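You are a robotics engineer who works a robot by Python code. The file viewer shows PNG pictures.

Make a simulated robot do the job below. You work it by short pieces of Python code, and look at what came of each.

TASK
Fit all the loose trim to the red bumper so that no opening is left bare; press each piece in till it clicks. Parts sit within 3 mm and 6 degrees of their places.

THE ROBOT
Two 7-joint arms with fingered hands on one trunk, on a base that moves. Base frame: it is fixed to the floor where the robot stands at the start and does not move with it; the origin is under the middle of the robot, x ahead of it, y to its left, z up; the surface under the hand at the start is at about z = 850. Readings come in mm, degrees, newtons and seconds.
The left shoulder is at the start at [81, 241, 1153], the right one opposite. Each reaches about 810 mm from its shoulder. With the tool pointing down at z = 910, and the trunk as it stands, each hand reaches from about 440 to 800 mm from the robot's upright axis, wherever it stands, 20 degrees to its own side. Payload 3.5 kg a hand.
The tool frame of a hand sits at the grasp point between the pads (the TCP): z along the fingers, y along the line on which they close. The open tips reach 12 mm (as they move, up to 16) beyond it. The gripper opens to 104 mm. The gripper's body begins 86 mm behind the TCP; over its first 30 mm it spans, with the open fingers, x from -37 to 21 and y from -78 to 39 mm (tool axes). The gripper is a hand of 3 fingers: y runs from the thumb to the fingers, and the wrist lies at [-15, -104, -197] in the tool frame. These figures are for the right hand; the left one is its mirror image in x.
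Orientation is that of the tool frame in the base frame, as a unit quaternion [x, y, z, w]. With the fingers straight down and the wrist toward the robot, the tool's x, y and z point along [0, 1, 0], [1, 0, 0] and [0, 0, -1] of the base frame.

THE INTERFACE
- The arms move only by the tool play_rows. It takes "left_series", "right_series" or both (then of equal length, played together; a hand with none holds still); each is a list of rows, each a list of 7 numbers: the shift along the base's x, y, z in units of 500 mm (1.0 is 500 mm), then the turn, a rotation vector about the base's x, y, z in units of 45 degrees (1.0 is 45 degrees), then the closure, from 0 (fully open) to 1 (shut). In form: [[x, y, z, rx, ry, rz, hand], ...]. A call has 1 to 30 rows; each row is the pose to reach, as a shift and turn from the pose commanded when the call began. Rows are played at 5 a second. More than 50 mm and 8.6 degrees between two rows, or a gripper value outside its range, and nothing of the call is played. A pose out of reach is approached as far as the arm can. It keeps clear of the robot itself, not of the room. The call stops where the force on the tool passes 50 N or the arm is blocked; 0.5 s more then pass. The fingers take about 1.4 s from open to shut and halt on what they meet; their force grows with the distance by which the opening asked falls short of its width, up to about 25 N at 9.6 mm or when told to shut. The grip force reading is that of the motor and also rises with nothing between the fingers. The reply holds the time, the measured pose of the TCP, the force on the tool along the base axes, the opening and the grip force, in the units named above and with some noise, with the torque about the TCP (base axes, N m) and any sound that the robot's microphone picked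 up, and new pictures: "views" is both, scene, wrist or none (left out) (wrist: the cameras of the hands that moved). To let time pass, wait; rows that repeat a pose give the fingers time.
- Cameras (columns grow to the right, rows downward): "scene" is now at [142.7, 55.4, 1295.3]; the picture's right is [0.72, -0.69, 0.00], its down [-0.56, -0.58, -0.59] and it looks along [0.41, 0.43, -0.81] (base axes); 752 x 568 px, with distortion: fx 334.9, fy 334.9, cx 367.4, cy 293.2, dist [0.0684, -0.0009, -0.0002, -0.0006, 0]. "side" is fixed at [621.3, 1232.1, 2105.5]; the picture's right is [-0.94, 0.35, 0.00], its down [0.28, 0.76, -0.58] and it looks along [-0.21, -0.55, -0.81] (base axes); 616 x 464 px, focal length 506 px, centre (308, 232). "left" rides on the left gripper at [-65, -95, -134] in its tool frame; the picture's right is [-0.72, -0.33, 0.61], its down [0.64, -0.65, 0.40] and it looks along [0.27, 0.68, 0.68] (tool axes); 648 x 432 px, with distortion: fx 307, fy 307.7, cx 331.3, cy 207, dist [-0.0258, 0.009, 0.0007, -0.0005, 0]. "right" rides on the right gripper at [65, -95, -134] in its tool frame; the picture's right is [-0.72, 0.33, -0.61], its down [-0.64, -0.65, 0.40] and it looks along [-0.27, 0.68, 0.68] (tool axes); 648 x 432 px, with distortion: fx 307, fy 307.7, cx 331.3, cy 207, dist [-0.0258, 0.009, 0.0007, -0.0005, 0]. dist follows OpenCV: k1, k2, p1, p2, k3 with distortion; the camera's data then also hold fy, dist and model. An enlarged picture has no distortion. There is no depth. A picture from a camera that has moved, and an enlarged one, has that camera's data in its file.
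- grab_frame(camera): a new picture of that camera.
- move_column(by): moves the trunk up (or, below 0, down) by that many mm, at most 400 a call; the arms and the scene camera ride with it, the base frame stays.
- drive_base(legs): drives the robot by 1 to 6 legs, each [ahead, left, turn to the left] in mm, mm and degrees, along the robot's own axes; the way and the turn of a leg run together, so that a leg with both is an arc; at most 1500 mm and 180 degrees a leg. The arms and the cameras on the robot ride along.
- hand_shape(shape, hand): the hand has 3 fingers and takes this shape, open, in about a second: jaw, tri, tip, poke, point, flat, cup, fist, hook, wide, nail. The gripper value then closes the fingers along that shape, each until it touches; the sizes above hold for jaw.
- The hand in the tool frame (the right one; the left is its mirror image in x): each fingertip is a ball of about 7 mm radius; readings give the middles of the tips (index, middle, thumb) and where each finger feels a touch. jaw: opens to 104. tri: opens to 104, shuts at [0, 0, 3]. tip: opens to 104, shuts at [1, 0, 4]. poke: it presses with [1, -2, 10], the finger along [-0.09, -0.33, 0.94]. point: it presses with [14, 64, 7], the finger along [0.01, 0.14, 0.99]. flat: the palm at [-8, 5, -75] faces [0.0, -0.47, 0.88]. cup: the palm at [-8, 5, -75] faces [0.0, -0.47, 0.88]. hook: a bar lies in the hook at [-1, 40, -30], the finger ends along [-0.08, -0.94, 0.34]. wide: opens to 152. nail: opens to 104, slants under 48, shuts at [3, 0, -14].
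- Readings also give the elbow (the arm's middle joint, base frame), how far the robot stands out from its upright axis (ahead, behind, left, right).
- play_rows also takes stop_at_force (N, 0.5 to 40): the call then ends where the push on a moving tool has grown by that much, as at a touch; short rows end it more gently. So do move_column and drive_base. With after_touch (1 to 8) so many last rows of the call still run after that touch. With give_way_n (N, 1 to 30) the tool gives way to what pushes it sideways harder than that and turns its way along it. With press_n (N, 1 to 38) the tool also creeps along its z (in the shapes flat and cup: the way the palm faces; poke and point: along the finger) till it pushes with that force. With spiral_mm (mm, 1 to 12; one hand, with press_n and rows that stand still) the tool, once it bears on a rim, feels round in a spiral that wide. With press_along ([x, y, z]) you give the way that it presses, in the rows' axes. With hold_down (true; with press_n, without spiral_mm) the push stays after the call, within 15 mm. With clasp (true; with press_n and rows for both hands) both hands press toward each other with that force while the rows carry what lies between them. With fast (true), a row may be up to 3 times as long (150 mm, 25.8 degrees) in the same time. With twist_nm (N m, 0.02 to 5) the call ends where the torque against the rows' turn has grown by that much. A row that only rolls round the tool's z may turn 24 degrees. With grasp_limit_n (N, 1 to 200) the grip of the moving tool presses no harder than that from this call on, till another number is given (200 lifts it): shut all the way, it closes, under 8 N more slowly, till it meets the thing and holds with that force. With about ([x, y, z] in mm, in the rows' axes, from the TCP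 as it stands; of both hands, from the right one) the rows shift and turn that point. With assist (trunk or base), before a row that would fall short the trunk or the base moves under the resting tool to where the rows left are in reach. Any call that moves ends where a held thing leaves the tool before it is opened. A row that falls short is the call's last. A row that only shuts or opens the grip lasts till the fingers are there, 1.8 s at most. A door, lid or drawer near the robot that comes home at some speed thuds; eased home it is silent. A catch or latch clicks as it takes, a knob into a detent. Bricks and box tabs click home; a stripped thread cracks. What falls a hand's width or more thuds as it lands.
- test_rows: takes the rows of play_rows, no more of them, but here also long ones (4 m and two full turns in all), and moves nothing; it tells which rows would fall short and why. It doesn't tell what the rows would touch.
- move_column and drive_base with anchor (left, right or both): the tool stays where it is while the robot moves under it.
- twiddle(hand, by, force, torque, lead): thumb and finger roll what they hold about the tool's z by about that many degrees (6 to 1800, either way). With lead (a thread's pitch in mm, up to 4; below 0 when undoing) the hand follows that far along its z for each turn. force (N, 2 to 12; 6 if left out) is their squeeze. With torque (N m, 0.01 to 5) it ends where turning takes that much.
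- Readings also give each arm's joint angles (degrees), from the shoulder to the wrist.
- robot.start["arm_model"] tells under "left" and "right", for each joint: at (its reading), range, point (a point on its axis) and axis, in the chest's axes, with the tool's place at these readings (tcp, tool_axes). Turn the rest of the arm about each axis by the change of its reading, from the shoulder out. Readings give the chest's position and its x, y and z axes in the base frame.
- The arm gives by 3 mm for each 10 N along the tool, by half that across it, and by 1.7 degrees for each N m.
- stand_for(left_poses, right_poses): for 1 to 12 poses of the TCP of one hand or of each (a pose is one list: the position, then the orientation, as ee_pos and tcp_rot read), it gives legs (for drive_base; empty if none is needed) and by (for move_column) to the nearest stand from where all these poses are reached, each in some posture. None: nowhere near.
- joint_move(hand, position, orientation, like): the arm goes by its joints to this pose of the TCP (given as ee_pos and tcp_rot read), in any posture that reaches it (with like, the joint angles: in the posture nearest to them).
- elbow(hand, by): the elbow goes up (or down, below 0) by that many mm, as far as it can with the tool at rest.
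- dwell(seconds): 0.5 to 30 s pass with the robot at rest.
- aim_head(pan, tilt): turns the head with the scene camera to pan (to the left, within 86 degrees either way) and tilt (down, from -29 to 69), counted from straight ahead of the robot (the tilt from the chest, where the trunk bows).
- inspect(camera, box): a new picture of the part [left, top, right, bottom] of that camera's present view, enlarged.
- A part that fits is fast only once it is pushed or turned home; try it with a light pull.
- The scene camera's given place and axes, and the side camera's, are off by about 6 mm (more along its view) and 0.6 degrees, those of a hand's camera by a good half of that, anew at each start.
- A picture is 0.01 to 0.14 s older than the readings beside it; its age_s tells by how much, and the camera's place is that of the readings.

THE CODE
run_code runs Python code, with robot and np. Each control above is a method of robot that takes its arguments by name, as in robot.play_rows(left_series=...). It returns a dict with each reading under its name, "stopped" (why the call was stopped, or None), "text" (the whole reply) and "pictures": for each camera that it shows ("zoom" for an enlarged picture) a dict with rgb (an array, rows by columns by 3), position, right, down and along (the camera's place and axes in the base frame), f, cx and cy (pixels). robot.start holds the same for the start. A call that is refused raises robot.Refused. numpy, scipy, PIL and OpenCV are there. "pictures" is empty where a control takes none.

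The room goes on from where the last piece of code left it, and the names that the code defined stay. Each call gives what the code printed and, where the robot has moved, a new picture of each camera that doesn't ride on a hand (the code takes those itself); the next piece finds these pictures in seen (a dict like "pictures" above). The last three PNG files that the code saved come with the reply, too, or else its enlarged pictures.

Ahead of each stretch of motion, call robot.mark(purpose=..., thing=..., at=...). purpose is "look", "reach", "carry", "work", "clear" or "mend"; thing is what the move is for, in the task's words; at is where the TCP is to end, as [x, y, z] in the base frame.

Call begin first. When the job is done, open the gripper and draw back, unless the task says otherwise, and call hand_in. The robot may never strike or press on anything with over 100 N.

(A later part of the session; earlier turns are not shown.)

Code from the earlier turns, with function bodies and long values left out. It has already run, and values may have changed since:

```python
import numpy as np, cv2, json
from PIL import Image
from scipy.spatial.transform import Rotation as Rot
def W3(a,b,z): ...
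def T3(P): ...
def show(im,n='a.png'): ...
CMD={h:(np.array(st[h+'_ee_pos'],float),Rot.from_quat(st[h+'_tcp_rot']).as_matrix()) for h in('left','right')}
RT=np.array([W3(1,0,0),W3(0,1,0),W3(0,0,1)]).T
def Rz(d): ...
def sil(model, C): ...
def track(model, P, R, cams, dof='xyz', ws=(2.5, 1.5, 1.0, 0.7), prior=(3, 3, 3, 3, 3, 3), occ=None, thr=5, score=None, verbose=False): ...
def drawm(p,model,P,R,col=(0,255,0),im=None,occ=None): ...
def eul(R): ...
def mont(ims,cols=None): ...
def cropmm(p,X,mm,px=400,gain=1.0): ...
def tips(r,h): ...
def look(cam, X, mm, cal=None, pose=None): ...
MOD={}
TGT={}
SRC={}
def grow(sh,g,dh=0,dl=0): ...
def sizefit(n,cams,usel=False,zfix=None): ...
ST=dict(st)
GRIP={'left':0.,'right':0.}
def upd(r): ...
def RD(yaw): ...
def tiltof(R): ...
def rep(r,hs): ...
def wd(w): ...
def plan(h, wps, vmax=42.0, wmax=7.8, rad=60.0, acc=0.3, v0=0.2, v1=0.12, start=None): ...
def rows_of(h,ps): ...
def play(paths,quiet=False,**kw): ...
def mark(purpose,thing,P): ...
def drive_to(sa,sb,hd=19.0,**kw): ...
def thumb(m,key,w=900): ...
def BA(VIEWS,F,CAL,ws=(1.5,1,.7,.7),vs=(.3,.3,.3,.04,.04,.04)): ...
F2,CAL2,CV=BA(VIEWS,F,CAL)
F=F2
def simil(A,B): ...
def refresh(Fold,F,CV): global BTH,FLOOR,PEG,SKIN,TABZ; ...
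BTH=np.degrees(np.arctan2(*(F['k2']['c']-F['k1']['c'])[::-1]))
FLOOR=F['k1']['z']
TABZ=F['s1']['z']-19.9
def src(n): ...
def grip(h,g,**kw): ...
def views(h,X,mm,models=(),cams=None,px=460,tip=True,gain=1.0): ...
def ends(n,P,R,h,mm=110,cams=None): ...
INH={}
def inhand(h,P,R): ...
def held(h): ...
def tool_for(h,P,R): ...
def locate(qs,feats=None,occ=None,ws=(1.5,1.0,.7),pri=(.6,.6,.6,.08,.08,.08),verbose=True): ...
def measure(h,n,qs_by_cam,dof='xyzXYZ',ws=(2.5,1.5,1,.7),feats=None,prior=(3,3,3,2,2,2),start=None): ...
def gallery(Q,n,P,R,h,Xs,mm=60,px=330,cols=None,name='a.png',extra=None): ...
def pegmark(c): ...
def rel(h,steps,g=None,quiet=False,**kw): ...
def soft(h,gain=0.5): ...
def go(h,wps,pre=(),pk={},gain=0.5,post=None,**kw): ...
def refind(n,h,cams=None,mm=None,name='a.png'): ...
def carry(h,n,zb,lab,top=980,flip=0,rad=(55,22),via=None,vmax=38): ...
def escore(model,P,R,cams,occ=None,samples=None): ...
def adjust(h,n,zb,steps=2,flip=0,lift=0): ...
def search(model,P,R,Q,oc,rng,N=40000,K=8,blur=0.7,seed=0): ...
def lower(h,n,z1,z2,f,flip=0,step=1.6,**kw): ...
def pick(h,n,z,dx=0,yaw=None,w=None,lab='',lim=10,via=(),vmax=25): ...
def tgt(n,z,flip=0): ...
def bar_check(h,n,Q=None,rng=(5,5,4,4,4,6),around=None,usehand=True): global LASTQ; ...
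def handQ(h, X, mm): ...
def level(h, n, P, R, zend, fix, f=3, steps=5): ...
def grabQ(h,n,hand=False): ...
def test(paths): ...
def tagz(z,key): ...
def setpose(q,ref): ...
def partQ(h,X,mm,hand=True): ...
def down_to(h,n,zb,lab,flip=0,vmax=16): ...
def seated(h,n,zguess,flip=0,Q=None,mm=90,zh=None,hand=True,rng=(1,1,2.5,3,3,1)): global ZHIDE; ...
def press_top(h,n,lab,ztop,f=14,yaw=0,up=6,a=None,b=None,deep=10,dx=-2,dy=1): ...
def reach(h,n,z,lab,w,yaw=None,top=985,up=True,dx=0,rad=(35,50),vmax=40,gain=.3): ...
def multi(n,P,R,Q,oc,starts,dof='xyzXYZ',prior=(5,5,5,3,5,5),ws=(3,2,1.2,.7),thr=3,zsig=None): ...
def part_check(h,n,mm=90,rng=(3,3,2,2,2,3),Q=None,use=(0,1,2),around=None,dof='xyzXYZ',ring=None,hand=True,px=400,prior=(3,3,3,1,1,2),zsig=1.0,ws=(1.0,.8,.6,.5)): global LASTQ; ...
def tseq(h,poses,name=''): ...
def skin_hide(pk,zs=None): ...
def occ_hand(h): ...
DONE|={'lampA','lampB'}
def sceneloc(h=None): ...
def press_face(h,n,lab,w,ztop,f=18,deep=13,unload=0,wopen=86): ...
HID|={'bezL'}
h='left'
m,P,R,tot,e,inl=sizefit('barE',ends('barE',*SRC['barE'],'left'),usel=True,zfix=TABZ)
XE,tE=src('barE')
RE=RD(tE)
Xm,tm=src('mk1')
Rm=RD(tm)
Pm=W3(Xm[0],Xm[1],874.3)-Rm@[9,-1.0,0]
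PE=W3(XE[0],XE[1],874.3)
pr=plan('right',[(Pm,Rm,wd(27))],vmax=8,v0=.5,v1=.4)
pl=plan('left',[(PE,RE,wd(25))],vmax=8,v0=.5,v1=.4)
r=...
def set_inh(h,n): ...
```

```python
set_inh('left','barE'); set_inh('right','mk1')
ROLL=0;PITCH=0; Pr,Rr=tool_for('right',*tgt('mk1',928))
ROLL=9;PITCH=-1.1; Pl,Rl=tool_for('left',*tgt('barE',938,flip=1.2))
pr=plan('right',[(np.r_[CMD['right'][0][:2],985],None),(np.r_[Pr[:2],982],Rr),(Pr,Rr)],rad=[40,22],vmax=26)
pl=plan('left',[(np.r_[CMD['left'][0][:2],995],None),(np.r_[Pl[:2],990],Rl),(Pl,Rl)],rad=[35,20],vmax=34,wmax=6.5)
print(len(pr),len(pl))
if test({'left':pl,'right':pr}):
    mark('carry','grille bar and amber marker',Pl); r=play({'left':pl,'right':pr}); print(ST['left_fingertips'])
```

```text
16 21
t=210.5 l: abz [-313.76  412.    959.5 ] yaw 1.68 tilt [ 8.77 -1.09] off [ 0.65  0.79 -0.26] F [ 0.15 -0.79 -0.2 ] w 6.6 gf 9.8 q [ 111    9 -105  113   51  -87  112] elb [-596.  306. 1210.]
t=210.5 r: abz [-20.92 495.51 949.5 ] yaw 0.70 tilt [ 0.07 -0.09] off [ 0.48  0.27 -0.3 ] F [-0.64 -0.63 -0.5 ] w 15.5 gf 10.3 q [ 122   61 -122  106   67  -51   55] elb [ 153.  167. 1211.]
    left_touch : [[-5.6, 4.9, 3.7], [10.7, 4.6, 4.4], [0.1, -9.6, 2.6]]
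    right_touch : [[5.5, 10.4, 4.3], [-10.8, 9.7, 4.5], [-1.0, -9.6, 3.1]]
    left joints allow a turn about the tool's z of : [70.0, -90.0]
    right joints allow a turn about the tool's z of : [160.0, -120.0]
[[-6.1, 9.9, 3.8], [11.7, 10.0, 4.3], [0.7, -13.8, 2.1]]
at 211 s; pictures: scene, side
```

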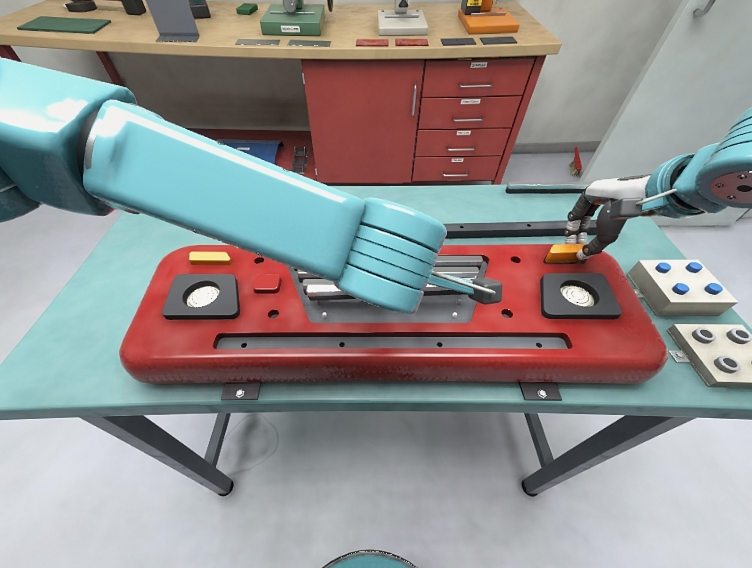

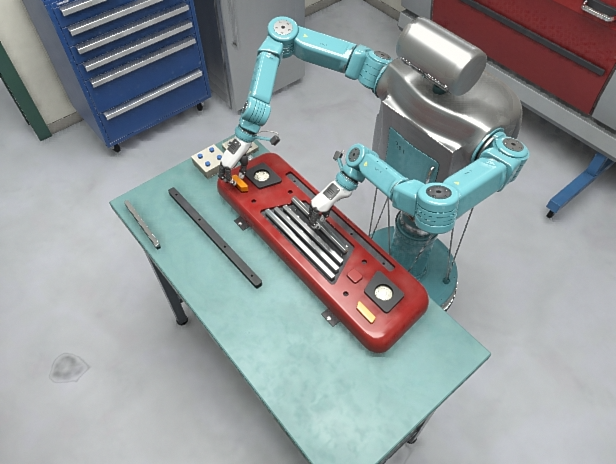

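```python
h='right'; P,R=part_check(h,'mk1',mm=90,ring=['markR'],hand=True,use=(0,1),px=330,rng=(3,3,2,3,3,5)); im1=np.array(Image.open('a.png'))
h='left'; P,R=bar_check(h,'barE'); show(im1,'b.png')
```

```text
locate S [ 0.08  0.23  0.03  0.01 -0.01  0.01] n 626 inl 617
  locate R [-1.72  1.04  0.9   0.01  0.02  1.22] n 121 inl 81
mk1 rot [ 0.04 -0.22  1.33] off target [-0.58 -1.43 15.97] [89, 97] 189 0.19 in hand [10.11 -0.99 21.14]
barE [-312.19  413.09  937.3 ] rot [ 8.06 -3.48  0.63] ends off target [ 1.98 -0.56 18.56] [ 1.59  0.41 31.3 ] [59, 37, 83, 84] 234 0.19
at 211 s; pictures: a.png, b.png
```

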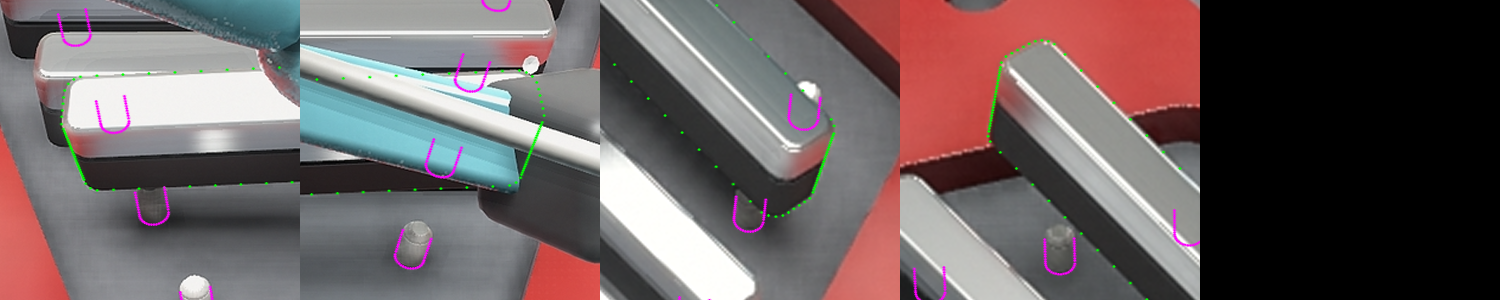

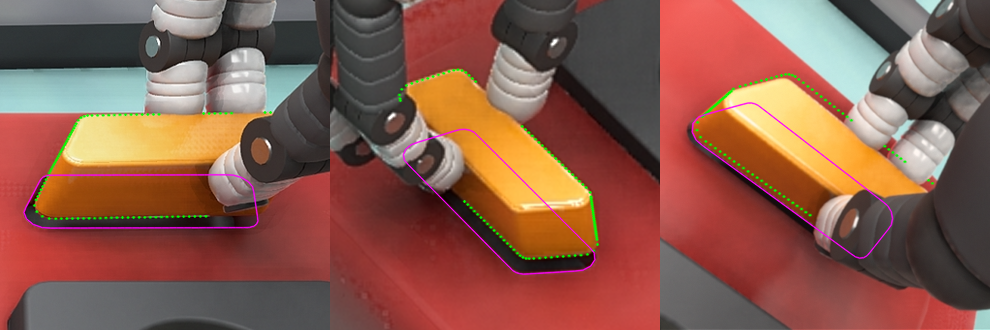

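```python
ROLL=9;PITCH=-1.3; pl=adjust('left','barE',926.8,steps=5)
ROLL=0;PITCH=0; pr=adjust('right','mk1',926.0,steps=4)
mark('carry','grille bar and amber marker',pl[-1][0]); r=play({'left':pl,'right':pr},quiet=True)
h='right'; P,R=part_check(h,'mk1',mm=90,ring=['markR'],hand=False,px=330,rng=(1.5,1.5,1,2,2,2)); im1=np.array(Image.open('a.png'))
h='left'; P,R=bar_check(h,'barE',rng=(3,3,2,3,3,3)); show(im1,'b.png')
```

```text
locate S [ 0.03  0.22  0.06  0.01 -0.01  0.01] n 595 inl 583
mk1 rot [ 0.39 -0.33  0.24] off target [ 0.43 -0.14 13.58] [88, 97] 187 0.16 in hand [ 9.75 -0.46 21.33]
barE [-315.1   413.21  927.56] rot [7.98 0.38 3.85] ends off target [-0.89 -6.35 15.89] [-1.37  6.45 14.5 ] [62, 37, 89, 90] 251 0.21
at 212 s; pictures: scene, side, a.png, b.png
```

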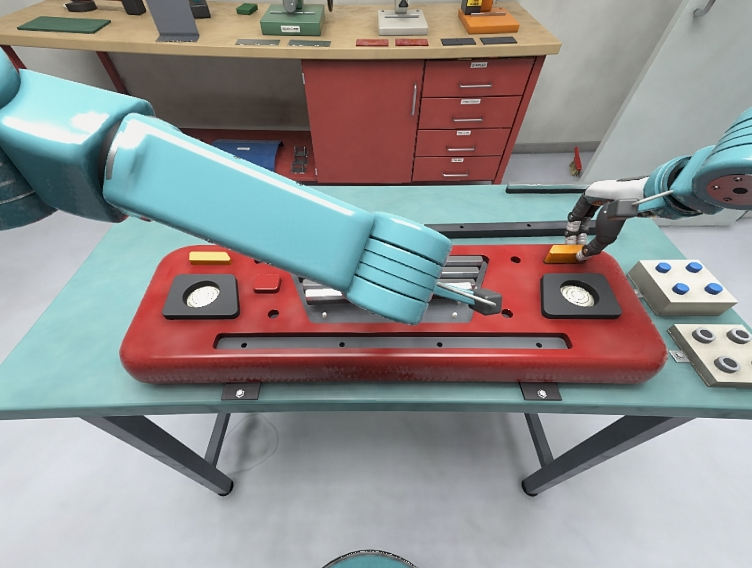

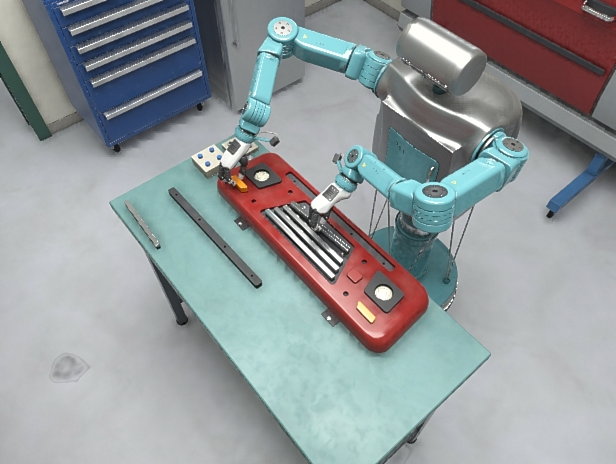

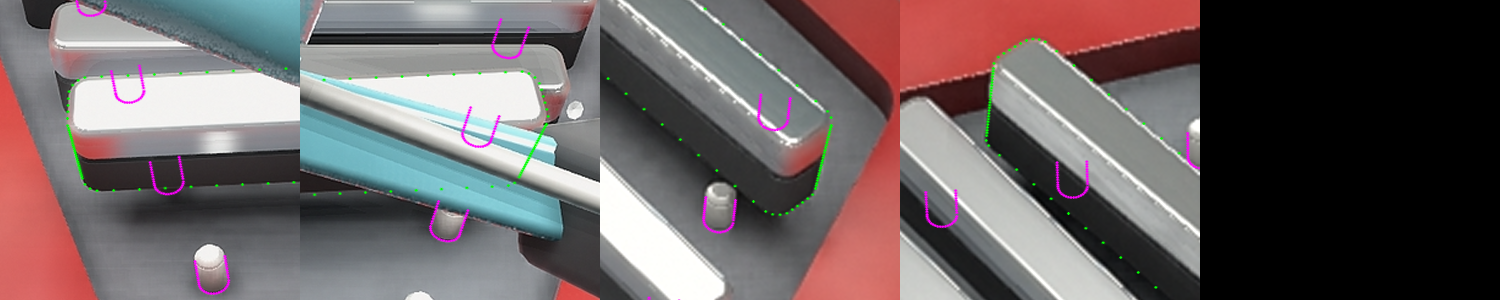

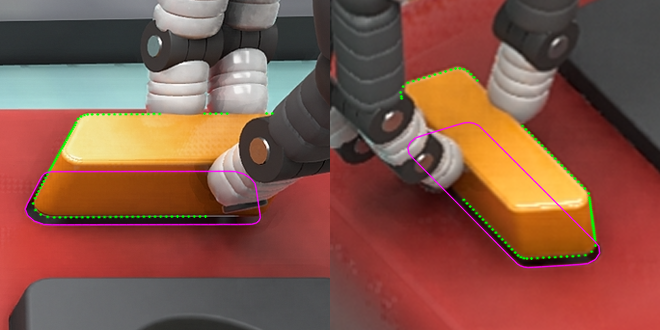

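```python
print(ST['left_fingertips'])
h='right'; mark('work','amber marker',CMD[h][0]-[0,0,13])
r=rel(h,[(-.35,.1,-z) for z in np.r_[.8,2,3.5,5,6.5,8.5,10.5,12.5,14.5,16]],stop_at_force=9); print('bottom',held(h)[0][2],T3(tips(ST,h))[:,2]); print(ST['left_fingertips'])
if held(h)[0][2]<915.5 and 'snap' not in str(r.get('heard')):
    r=rel(h,[(0,0,1.5)],g=wd(26),quiet=True)
    r=press_top(h,'mk1','amber marker',935.0,yaw=0,a=TGT['mk1'][0]+1)
print(ST['left_fingertips'])
```

```text
[[-5.4, 9.9, 3.8], [11.0, 9.8, 4.2], [0.7, -13.8, 2.1]]
t=214.0 r: abz [-21.35 496.71 933.9 ] yaw -0.36 tilt [ 0.07 -0.09] off [-0.76 -0.17  2.78] F [ 0.34 -0.54  6.2 ] w 15.4 gf 9.7 q [ 120   60 -122  106   64  -50   58] elb [ 154.  173. 1201.]
    left_touch : [[-5.6, 4.7, 4.1], [10.5, 5.1, 3.8], [0.1, -9.1, 3.2]]
    right_touch : [[6.3, 10.1, 4.2], [-10.4, 9.8, 4.9], [1.0, -12.5, 5.4]]
    right joints allow a turn about the tool's z of : [150.0, -120.0]
bottom 912.5584985813671 [930.01 929.94 930.38]
[[-5.4, 9.9, 3.8], [11.0, 9.8, 4.2], [0.7, -13.8, 2.1]]
STOPPED: stopped in row 8 (right hand): the force on the tool changed by as much as was asked; the commanded pose now lies on the row's line, as far along as the tool got
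t=218.3 r: abz [-32.19 494.42 943.5 ] yaw -0.36 tilt [ 0.07 -0.09] off [0. 0. 0.] F [1.28 1.25 1.4 ] w 0.2 gf 6.7 q [ 121   60 -121  107   64  -51   59] elb [ 150.  176. 1208.]
    left_touch : [[-6.1, 5.4, 3.6], [10.7, 4.5, 5.2], [-0.1, -8.7, 3.0]]
    right joints allow a turn about the tool's z of : [160.0, -130.0]
    heard : snap
    stopped in row 8 (right hand) : the force on the tool changed by as much as was asked; the commanded pose now lies on the row's line, as far along as the tool got
[[-5.4, 9.9, 3.8], [11.0, 9.8, 4.2], [0.7, -13.8, 2.1]]
at 218 s; pictures: scene, side
```

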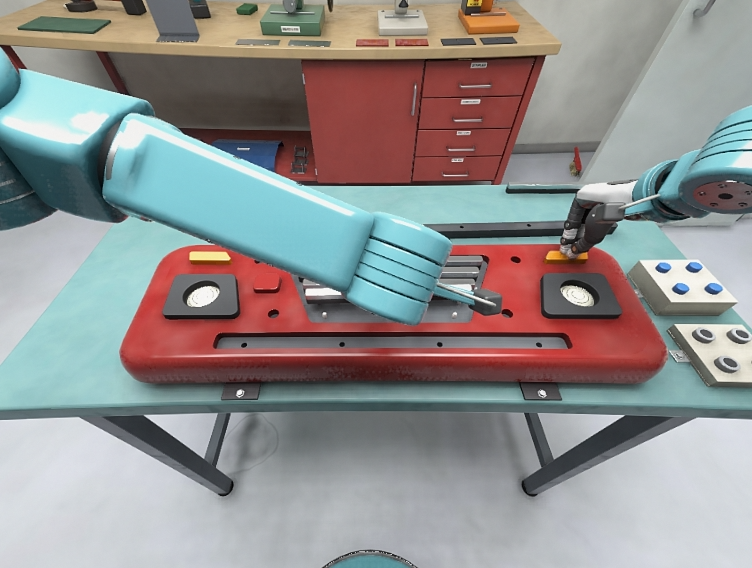

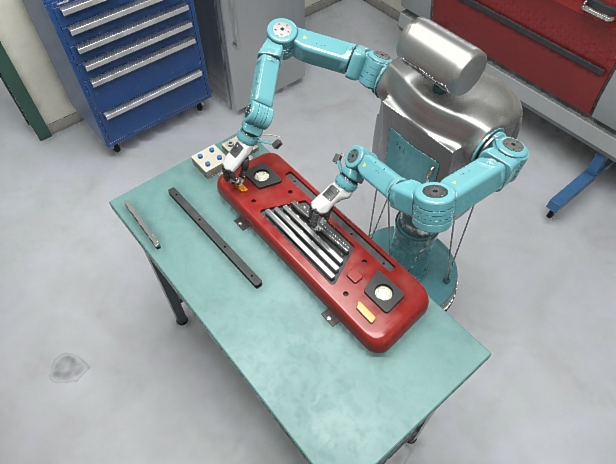

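```python
import inspect as _ins
names=['meas','sync','soft','upd','rep','wd','plan','play','test','tseq','go','rel','grip','mark','drive_to','src','refind','reach','pick','set_inh','carry','tgt','tool_for','held','adjust','down_to','lower','level','press_top','press_face','bar_check','part_check','seated','views','look','cropmm','drawm','draw','fit','track','sizefit','sceneloc','tips']
if isinstance(HID,set): HID.add('markR')
else: HID.append('markR')
h='left'; n='barE'; ROLL=9; PITCH=-1.3
P,R=bar_check(h,n)
print(INH[h][0], eul(held(h)[1]))
```

```text
barE [-315.37  412.32  927.67] rot [7.56 0.37 2.56] ends off target [-1.3  -4.88 15.99] [-1.51  3.18 14.62] [62, 33, 85, 89] 245 0.18
[ 0.77 -2.59 21.1 ] [7.56 0.37 2.56]
at 218 s; pictures: a.png
```

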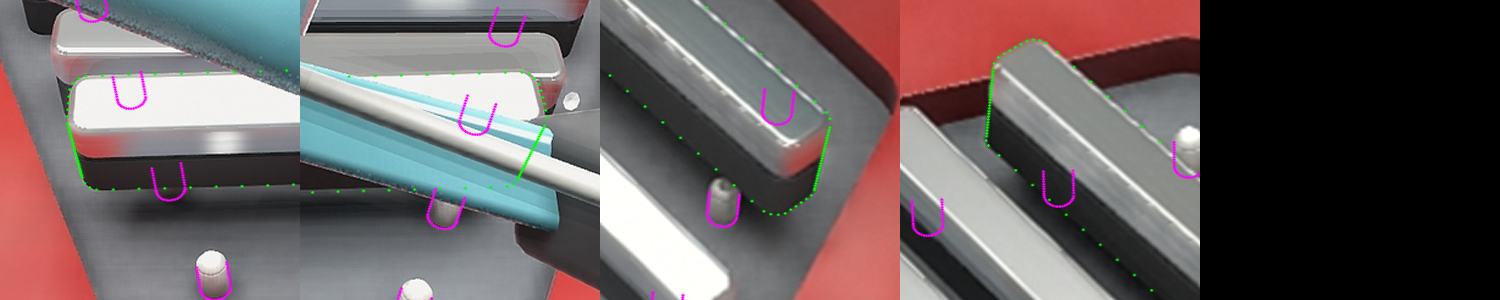

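```python
ps_=robot.grab_frame(camera='scene')['pictures']['scene']; pd_=robot.grab_frame(camera='side')['pictures']['side']
show(ps_['rgb'],'s.png')
q=look('side',W3(-200,520,900),900); show(q['rgb'],'d.png')
q=look('scene',W3(166,430,890),220); show(q['rgb'],'r.png')
print({k:(F[k]) for k in ('n1','h1','t1','rackS','rackP')})
print(MOD['cap'],MOD['strip'])
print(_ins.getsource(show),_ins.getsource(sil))
```

```text
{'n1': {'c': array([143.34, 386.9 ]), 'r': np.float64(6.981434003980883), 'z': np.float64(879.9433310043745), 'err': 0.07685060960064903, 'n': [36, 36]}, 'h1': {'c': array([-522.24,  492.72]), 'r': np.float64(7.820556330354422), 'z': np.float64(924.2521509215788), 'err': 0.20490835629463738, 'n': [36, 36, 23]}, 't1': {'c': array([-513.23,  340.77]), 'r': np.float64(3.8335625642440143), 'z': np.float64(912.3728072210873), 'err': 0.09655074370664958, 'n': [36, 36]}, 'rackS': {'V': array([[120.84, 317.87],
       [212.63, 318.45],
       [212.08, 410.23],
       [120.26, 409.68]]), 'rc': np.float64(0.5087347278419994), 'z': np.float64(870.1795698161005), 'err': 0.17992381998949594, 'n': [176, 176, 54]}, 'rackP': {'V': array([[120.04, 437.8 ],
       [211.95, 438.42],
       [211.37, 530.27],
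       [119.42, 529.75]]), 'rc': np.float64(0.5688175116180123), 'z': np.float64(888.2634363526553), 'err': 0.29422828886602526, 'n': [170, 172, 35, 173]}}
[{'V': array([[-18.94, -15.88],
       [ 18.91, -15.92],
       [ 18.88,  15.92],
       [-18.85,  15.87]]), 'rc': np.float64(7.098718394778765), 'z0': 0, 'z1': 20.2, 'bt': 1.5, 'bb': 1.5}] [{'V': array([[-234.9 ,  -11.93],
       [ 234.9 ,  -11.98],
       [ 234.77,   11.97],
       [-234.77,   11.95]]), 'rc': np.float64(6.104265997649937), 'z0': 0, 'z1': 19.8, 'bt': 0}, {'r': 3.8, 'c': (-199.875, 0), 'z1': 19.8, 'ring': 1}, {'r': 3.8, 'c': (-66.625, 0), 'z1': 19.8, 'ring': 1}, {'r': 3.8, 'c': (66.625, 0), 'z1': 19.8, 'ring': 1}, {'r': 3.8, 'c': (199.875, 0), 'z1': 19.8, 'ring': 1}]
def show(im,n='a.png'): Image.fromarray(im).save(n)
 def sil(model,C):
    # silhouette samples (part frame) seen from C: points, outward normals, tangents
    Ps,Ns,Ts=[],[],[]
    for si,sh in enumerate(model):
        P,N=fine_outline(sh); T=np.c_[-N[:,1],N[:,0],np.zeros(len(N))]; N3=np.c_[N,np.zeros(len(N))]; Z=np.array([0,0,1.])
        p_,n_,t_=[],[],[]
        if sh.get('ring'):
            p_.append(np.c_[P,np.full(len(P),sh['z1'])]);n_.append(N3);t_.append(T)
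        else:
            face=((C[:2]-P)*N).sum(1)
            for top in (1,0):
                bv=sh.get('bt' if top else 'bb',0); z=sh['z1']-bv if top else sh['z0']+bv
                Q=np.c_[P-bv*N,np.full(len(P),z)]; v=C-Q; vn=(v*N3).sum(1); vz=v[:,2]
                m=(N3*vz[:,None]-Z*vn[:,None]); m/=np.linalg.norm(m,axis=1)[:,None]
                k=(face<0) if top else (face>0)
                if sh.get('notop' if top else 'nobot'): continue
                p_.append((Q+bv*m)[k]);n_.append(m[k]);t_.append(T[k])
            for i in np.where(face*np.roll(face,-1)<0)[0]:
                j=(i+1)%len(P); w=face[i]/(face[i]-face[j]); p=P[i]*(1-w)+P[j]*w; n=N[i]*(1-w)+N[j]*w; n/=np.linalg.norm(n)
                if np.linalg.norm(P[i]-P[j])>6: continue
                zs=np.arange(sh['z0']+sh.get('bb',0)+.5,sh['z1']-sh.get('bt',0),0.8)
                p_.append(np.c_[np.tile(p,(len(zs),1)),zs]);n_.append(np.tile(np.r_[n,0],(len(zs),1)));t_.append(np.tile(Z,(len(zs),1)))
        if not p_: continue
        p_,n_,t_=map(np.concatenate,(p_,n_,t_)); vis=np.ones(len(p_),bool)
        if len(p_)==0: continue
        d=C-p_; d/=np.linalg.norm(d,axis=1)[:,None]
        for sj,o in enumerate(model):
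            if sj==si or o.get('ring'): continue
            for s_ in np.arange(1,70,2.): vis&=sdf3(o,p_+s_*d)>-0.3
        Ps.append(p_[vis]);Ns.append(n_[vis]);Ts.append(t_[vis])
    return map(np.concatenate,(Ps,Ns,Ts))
at 218 s; pictures: s.png, d.png, r.png
```

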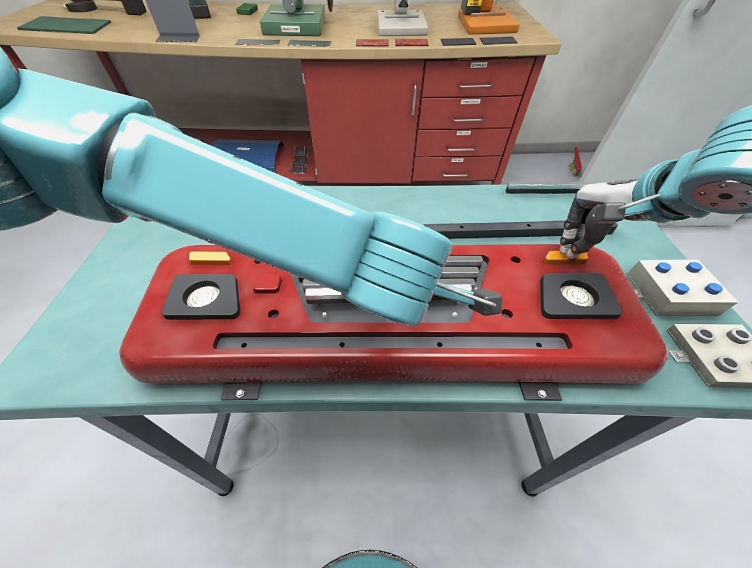

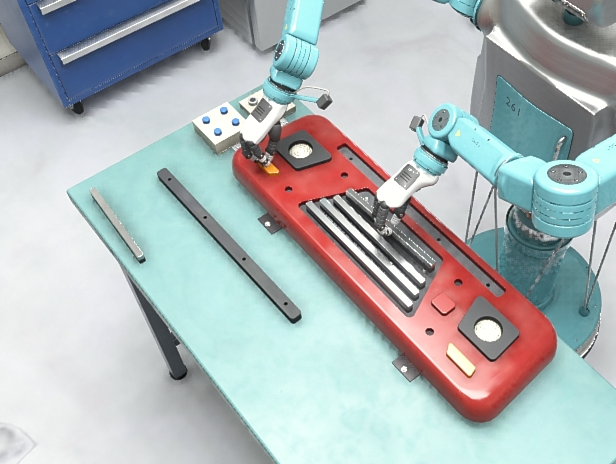

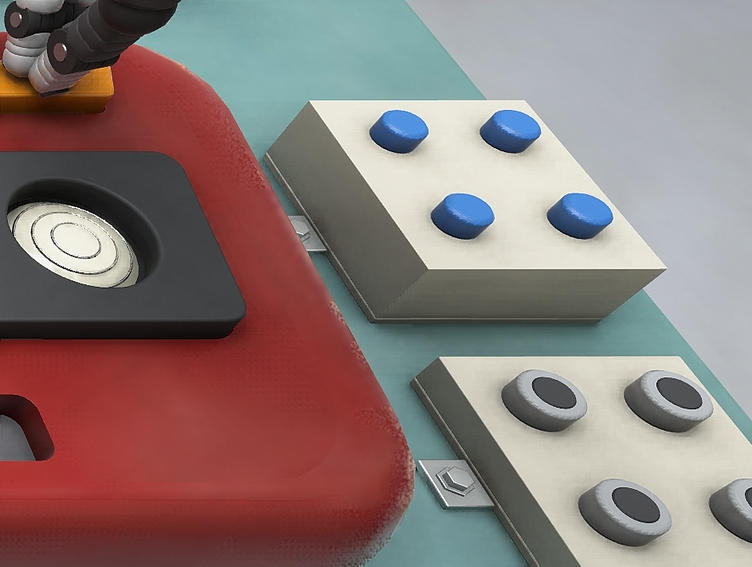

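```python
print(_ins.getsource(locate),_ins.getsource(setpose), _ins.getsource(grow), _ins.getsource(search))
for i,k in enumerate(('n1','n2','n3','n4')):
    MOD['s%d'%(i+1)]=[dict(r=10.5,c=(0,0),z0=0,z1=9.,bt=1.5,bb=0),dict(r=6.98,c=(0,0),z1=9.6,ring=1)]
    SRC['s%d'%(i+1)]=(W3(*F[k]['c'],870.2),RT.copy())
for i,c in enumerate([(142.7,507),(188.7,507.2),(142.9,461),(188.9,461.2)]):
    MOD['p%d'%(i+1)]=[dict(r=8.,c=(0,0),z0=0,z1=9.,bt=1.5,bb=0)]
    SRC['p%d'%(i+1)]=(W3(*c,888.3),RT.copy())
s0=sceneloc('left')
ims=[]
for n_ in ['s1','s2','s3','s4','p1','p2','p3','p4']:
    P,R=SRC[n_]
    Q=[setpose(look('scene',P+[0,0,5],60),s0[0]),setpose(look('side',P+[0,0,5],60),CV[1])]
    P2,R2,info=track(MOD[n_],P,R,Q,dof='xy',ws=(1.5,1,.7),occ=occ_hand('right'))
    print(n_,T3(P2),info)
    for q in Q:
        c=cropmm(q,P+[0,0,5],40,180); drawm(c,MOD[n_],P2,R2,im=c['rgb']); ims.append(c['rgb'])
show(mont(ims,8))
```

```text
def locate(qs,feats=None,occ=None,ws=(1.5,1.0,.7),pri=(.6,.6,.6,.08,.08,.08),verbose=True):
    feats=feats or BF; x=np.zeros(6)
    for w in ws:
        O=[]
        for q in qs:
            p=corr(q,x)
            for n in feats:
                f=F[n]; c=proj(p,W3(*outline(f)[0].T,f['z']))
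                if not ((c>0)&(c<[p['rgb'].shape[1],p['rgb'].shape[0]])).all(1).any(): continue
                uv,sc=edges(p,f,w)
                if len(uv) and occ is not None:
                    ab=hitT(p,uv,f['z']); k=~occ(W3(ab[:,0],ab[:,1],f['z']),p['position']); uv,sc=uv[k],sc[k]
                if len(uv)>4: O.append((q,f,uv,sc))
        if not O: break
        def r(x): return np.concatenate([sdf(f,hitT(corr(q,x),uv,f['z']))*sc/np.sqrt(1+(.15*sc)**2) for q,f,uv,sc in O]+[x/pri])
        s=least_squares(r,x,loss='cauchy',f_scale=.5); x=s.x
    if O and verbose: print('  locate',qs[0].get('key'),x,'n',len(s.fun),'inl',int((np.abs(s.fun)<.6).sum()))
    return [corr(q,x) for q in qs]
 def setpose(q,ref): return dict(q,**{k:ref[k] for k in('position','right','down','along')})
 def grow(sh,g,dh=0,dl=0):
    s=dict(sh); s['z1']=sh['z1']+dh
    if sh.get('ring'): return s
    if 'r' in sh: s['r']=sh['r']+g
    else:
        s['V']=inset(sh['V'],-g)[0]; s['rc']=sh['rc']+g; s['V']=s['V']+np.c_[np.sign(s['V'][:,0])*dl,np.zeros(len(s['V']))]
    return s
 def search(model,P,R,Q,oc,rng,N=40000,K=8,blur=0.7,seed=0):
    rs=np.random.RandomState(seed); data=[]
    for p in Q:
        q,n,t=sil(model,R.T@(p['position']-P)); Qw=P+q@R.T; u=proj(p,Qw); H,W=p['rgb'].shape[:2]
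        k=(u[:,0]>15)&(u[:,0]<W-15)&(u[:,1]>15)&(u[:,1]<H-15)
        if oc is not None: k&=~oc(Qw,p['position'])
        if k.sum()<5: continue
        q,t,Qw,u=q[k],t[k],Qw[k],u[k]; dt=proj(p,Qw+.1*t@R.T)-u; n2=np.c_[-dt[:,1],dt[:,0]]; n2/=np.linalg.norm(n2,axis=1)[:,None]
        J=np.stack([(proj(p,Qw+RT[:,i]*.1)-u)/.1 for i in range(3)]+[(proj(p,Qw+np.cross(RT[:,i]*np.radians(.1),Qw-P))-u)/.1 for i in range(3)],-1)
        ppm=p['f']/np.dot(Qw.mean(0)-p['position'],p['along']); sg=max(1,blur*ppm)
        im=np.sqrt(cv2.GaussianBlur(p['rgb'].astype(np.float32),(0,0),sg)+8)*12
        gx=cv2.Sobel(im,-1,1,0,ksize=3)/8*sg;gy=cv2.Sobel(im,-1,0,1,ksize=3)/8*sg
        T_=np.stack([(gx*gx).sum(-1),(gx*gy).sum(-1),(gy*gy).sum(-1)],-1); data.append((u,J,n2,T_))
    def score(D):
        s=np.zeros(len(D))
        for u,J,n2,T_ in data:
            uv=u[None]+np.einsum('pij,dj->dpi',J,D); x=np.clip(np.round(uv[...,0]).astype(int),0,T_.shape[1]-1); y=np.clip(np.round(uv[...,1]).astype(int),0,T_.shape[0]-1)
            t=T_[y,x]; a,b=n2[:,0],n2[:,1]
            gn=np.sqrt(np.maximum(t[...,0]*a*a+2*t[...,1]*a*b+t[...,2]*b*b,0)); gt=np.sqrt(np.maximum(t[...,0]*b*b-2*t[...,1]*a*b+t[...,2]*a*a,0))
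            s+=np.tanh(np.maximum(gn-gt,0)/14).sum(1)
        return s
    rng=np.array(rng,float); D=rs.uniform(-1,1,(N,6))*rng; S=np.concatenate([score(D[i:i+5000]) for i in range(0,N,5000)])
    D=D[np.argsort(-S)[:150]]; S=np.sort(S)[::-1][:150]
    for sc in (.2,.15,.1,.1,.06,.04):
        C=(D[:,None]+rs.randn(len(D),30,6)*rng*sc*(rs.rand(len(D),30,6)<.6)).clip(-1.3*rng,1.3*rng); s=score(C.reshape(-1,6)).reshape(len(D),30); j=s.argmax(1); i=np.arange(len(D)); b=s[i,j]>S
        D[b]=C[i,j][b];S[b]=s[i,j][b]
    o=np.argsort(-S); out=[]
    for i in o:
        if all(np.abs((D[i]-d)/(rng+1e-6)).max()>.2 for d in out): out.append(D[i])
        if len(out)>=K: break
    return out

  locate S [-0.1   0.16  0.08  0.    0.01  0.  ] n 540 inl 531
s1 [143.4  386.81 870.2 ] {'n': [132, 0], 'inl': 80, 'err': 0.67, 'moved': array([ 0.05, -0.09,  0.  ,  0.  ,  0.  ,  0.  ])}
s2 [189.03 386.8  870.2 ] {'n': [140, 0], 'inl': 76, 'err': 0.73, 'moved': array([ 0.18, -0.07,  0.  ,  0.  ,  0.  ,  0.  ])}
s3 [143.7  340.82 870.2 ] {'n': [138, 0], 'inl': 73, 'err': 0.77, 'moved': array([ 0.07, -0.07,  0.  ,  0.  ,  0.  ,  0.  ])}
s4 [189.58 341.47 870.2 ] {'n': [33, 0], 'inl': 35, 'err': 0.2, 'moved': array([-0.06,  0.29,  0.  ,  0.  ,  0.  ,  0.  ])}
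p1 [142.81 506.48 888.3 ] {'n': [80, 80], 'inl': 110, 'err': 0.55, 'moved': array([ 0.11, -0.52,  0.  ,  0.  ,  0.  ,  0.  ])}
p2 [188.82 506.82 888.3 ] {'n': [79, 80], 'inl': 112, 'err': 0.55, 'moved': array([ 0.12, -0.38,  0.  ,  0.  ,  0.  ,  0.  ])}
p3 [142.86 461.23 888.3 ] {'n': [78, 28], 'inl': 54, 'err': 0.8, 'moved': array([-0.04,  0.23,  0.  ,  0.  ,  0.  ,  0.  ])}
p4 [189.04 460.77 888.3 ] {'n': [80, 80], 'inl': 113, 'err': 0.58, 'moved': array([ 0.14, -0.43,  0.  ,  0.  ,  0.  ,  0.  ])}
at 218 s; pictures: a.png
```

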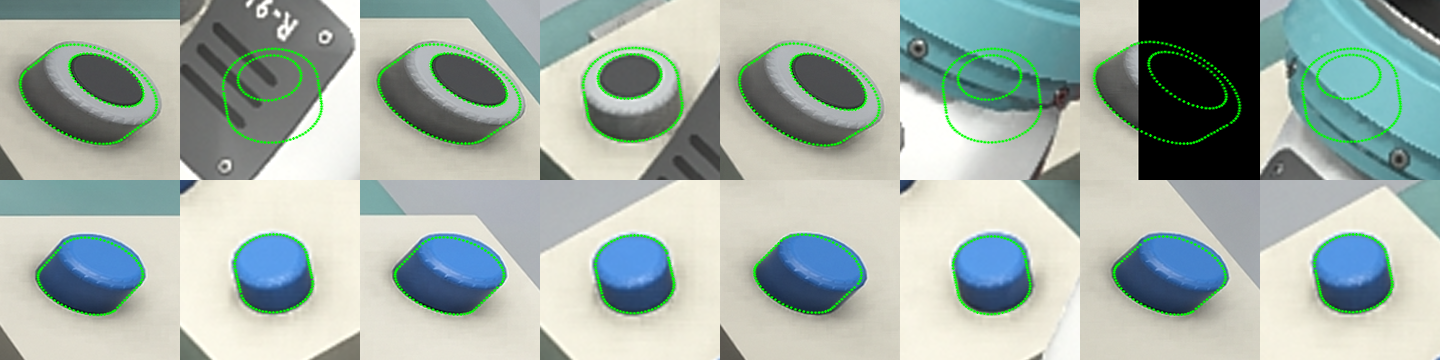

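```python
ims=[]
for n_ in ['s2','p1','p2','p4']:
    P,R=SRC[n_]
    Q=[setpose(look('scene',P+[0,0,5],60),s0[0]),setpose(look('side',P+[0,0,5],60),CV[1])]
    m,P2,R2,tot,e,inl=sizefit(n_,Q,zfix=P[2])
    print(n_,T3(P2),tot,e,inl)
    for q in Q:
        c=cropmm(q,P+[0,0,5],36,330); drawm(c,m,P2,R2,im=c['rgb']); ims.append(c['rgb'])
show(mont(ims,4))
```

```text
s2 [189.18 386.87 870.21] [0.43 0.03 0.  ] 0.2658106999235786 0.8706624605678234
p1 [142.69 506.78 888.3 ] [0.35 0.63 0.  ] 0.1629187476466024 1.0
p2 [188.72 507.13 888.3 ] [0.36 0.64 0.  ] 0.1751627144976166 1.0
p4 [189.   461.05 888.3 ] [0.37 0.62 0.  ] 0.16156190605016796 1.0
at 218 s; pictures: a.png
```

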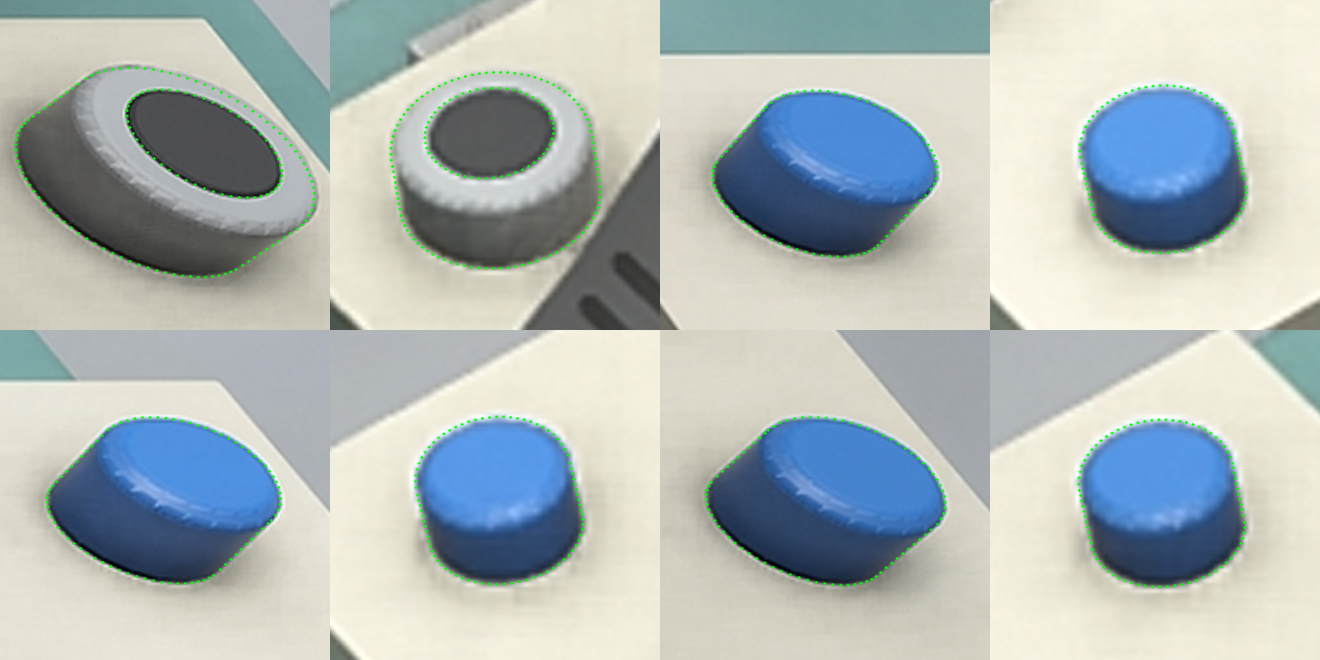

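```python
for i in range(1,5):
    MOD['s%d'%i][0]['r']=10.9
    MOD['p%d'%i][0].update(r=8.35,z1=9.6)
h='left'; n='barE'
mark('carry','grille bar',tool_for(h,*tgt(n,926.8))[0])
r=play({h:adjust(h,n,926.8,steps=3)})
P,R=bar_check(h,n,rng=(3,3,2,3,2,3))
```

```text
t=219.6 l: abz [-315.38  410.97  949.2 ] yaw -0.61 tilt [10.95 -0.99] off [-1.86 -0.73  1.18] F [-0.1  -0.28 -0.4 ] w 7.3 gf 10.4 q [ 110    9 -107  115   47  -87  112] elb [-596.  305. 1204.]
    left_touch : [[-7.1, 4.8, 3.6], [10.7, 4.9, 3.6], [1.0, -9.6, 2.6]]
    left joints allow a turn about the tool's z of : [70.0, -80.0]
barE [-314.92  413.38  927.75] rot [ 8.85 -1.58  0.33] ends off target [-0.9   0.27 12.49] [-0.98  0.15 18.28] [45, 44, 84, 85] 224 0.29
at 220 s; pictures: scene, side, a.png
```

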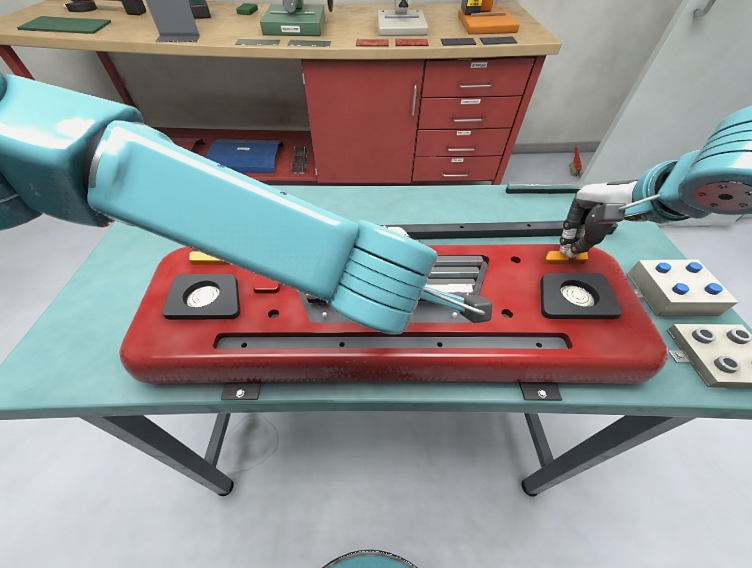

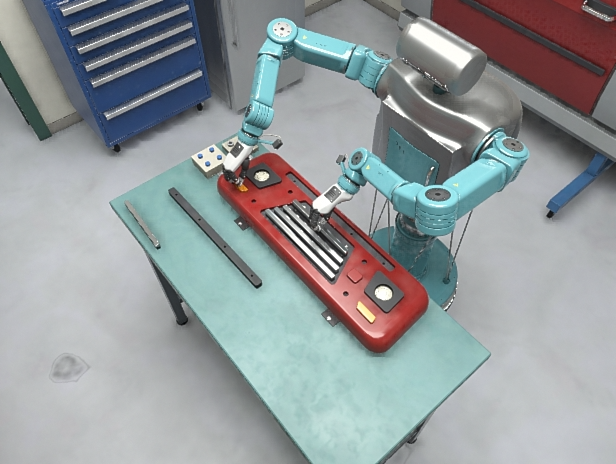

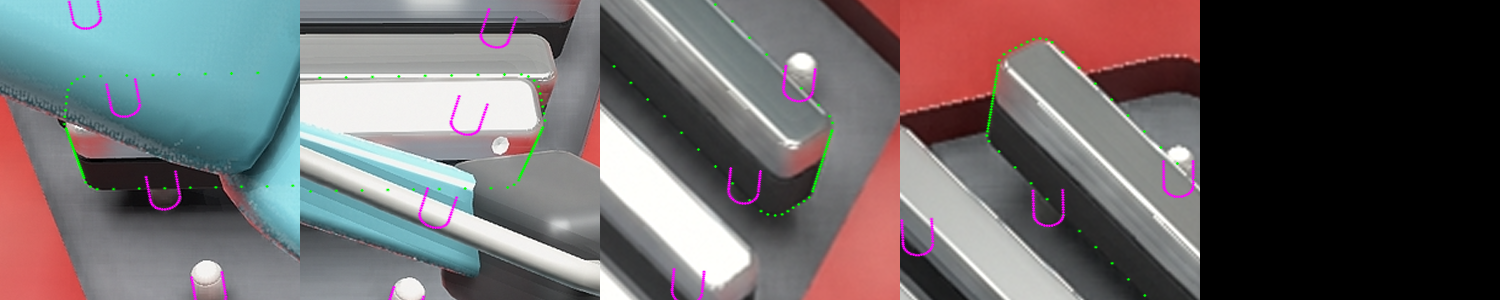

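```python
r=rel(h,[(0.9,-0.2,-0.8),(0.9,-0.2,-2),(0.9,-0.2,-3.5),(0.9,-0.2,-5)],stop_at_force=3)
P,R=bar_check(h,n,rng=(2,2,2,2,2,2))
```

```text
t=220.6 l: abz [-314.07  412.63  943.6 ] yaw -0.61 tilt [10.79 -0.96] off [-1.45  1.13  0.58] F [ 0.89  0.12 -0.1 ] w 7.3 gf 10.4 q [ 109    9 -107  114   46  -87  113] elb [-597.  307. 1201.]
    left_touch : [[-6.3, 4.9, 4.5], [10.7, 6.1, 4.2], [-0.2, -9.1, 2.9]]
    left joints allow a turn about the tool's z of : [70.0, -80.0]
barE [-313.52  413.57  921.8 ] rot [ 8.48 -1.34  0.31] ends off target [0.48 0.5  6.97] [ 0.43  0.31 11.9 ] [40, 46, 85, 86] 231 0.25
at 221 s; pictures: scene, side, a.png
```

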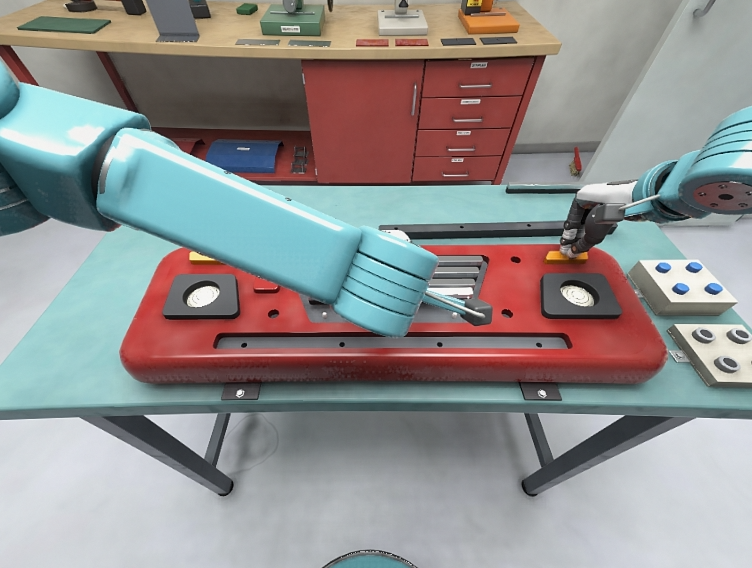

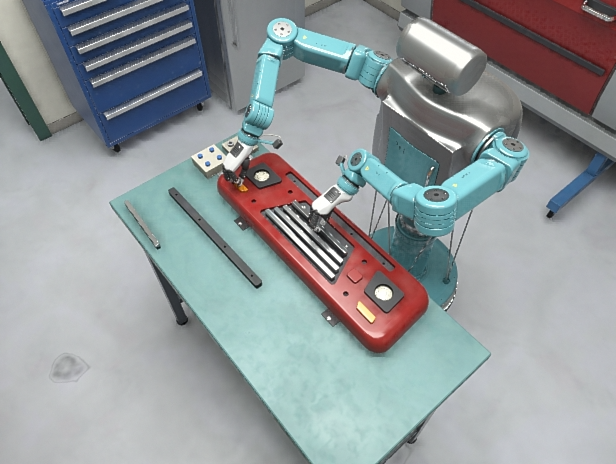

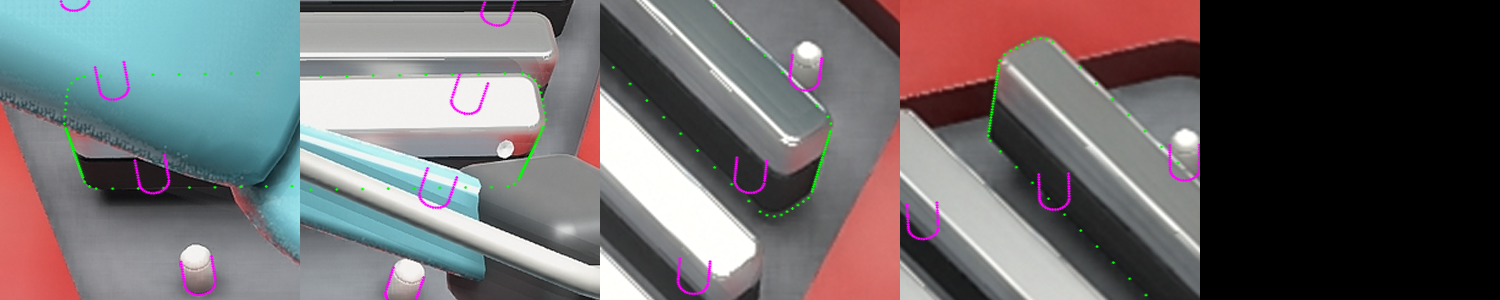

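```python
r=level(h,n,P,R,919.0,0)
P,R=bar_check(h,n,rng=(2,2,2,2,2,2))
```

```text
yaw -0.08 pitch 1.44
t=222.1 l: abz [-313.65  410.16  941.2 ] yaw -0.91 tilt [10.95  0.39] off [-1.61 -1.19  1.14] F [ 0.19 -0.38 -1.1 ] w 7.3 gf 10.2 q [ 109    8 -107  114   46  -87  112] elb [-592.  311. 1202.]
    left_touch : [[-5.6, 5.5, 4.4], [11.1, 5.2, 4.0], [0.1, -8.8, 3.3]]
    left joints allow a turn about the tool's z of : [70.0, -80.0]
barE [-313.85  413.26  919.65] rot [9.99 0.11 0.19] ends off target [0.12 0.41 7.48] [ 0.12 -0.22  7.09] [41, 50, 90, 87] 248 0.18
at 222 s; pictures: scene, side, a.png
```

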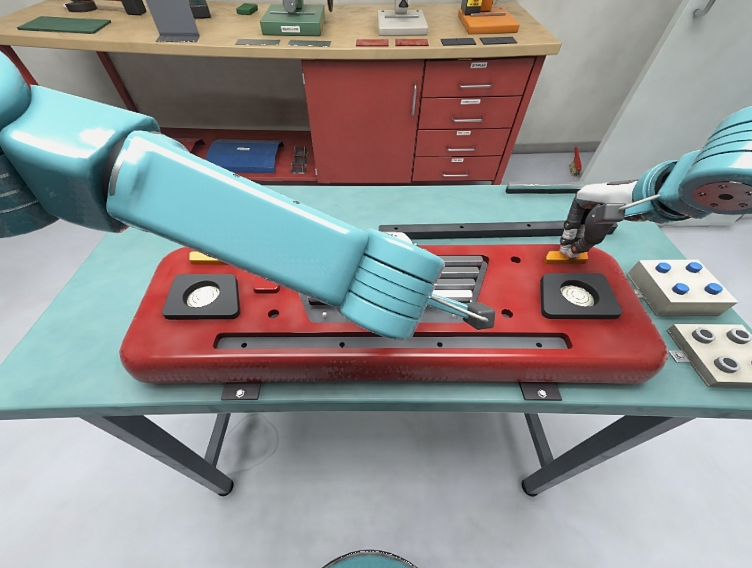

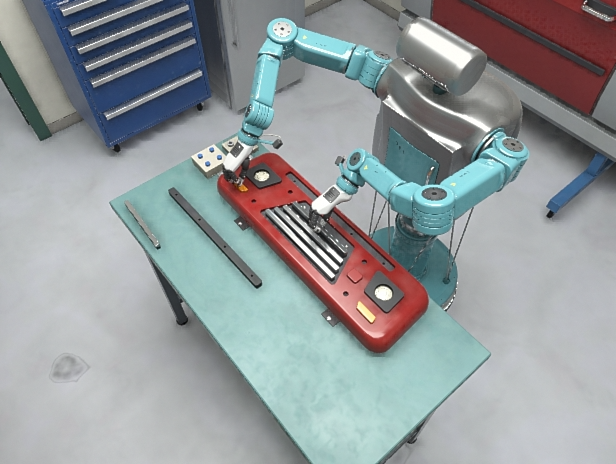

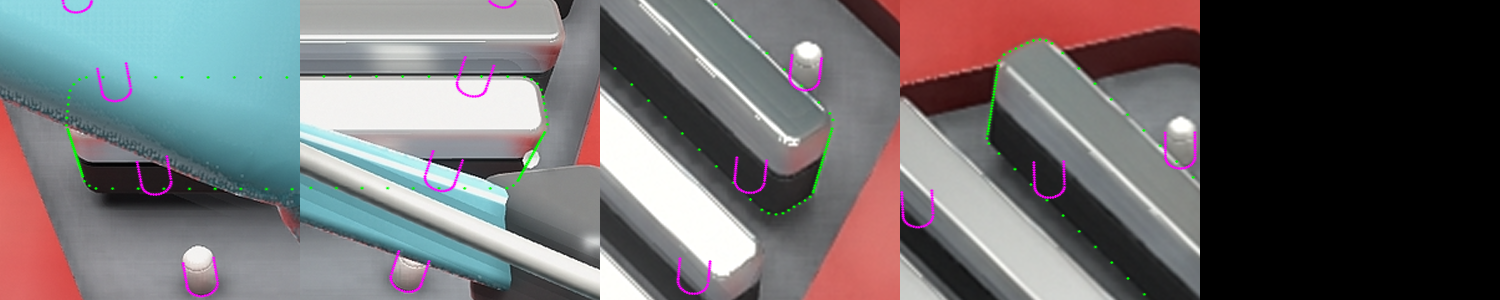

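```python
mark('clear','grille bar',CMD[h][0]+[0,0,8])
r=grip(h,wd(17))
P0_,R0_=tgt(n,916.5)
P,R=bar_check(h,n,rng=(1.5,1.5,4,9,2,1),around=(P0_,RT@Rz(BTH)@Rot.from_euler('x',4,degrees=True).as_matrix()))
```

```text
t=223.6 l: abz [-313.78  410.1   941.3 ] yaw -1.07 tilt [10.95  0.37] off [-1.73 -1.25  1.24] F [0.61 0.53 0.3 ] w 15.9 gf 0.0 q [ 109    8 -107  114   46  -87  112] elb [-592.  305. 1203.]
    left_mean force : [0.04, -0.16, -0.26]
    right_mean force : [-0.24, 0.63, 2.79]
    left joints allow a turn about the tool's z of : [70.0, -80.0]
tips [[-5.3, 15.8, 3.9], [10.7, 14.6, 3.8], [-0.2, -15.7, 3.7]]
barE [-313.73  413.07  913.66] rot [ 0.12 -0.04  0.33] ends off target [ 0.24 -0.04  1.21] [ 0.24 -0.16  1.37] [46, 47, 90, 88] 244 0.21
at 224 s; pictures: scene, side, a.png
```

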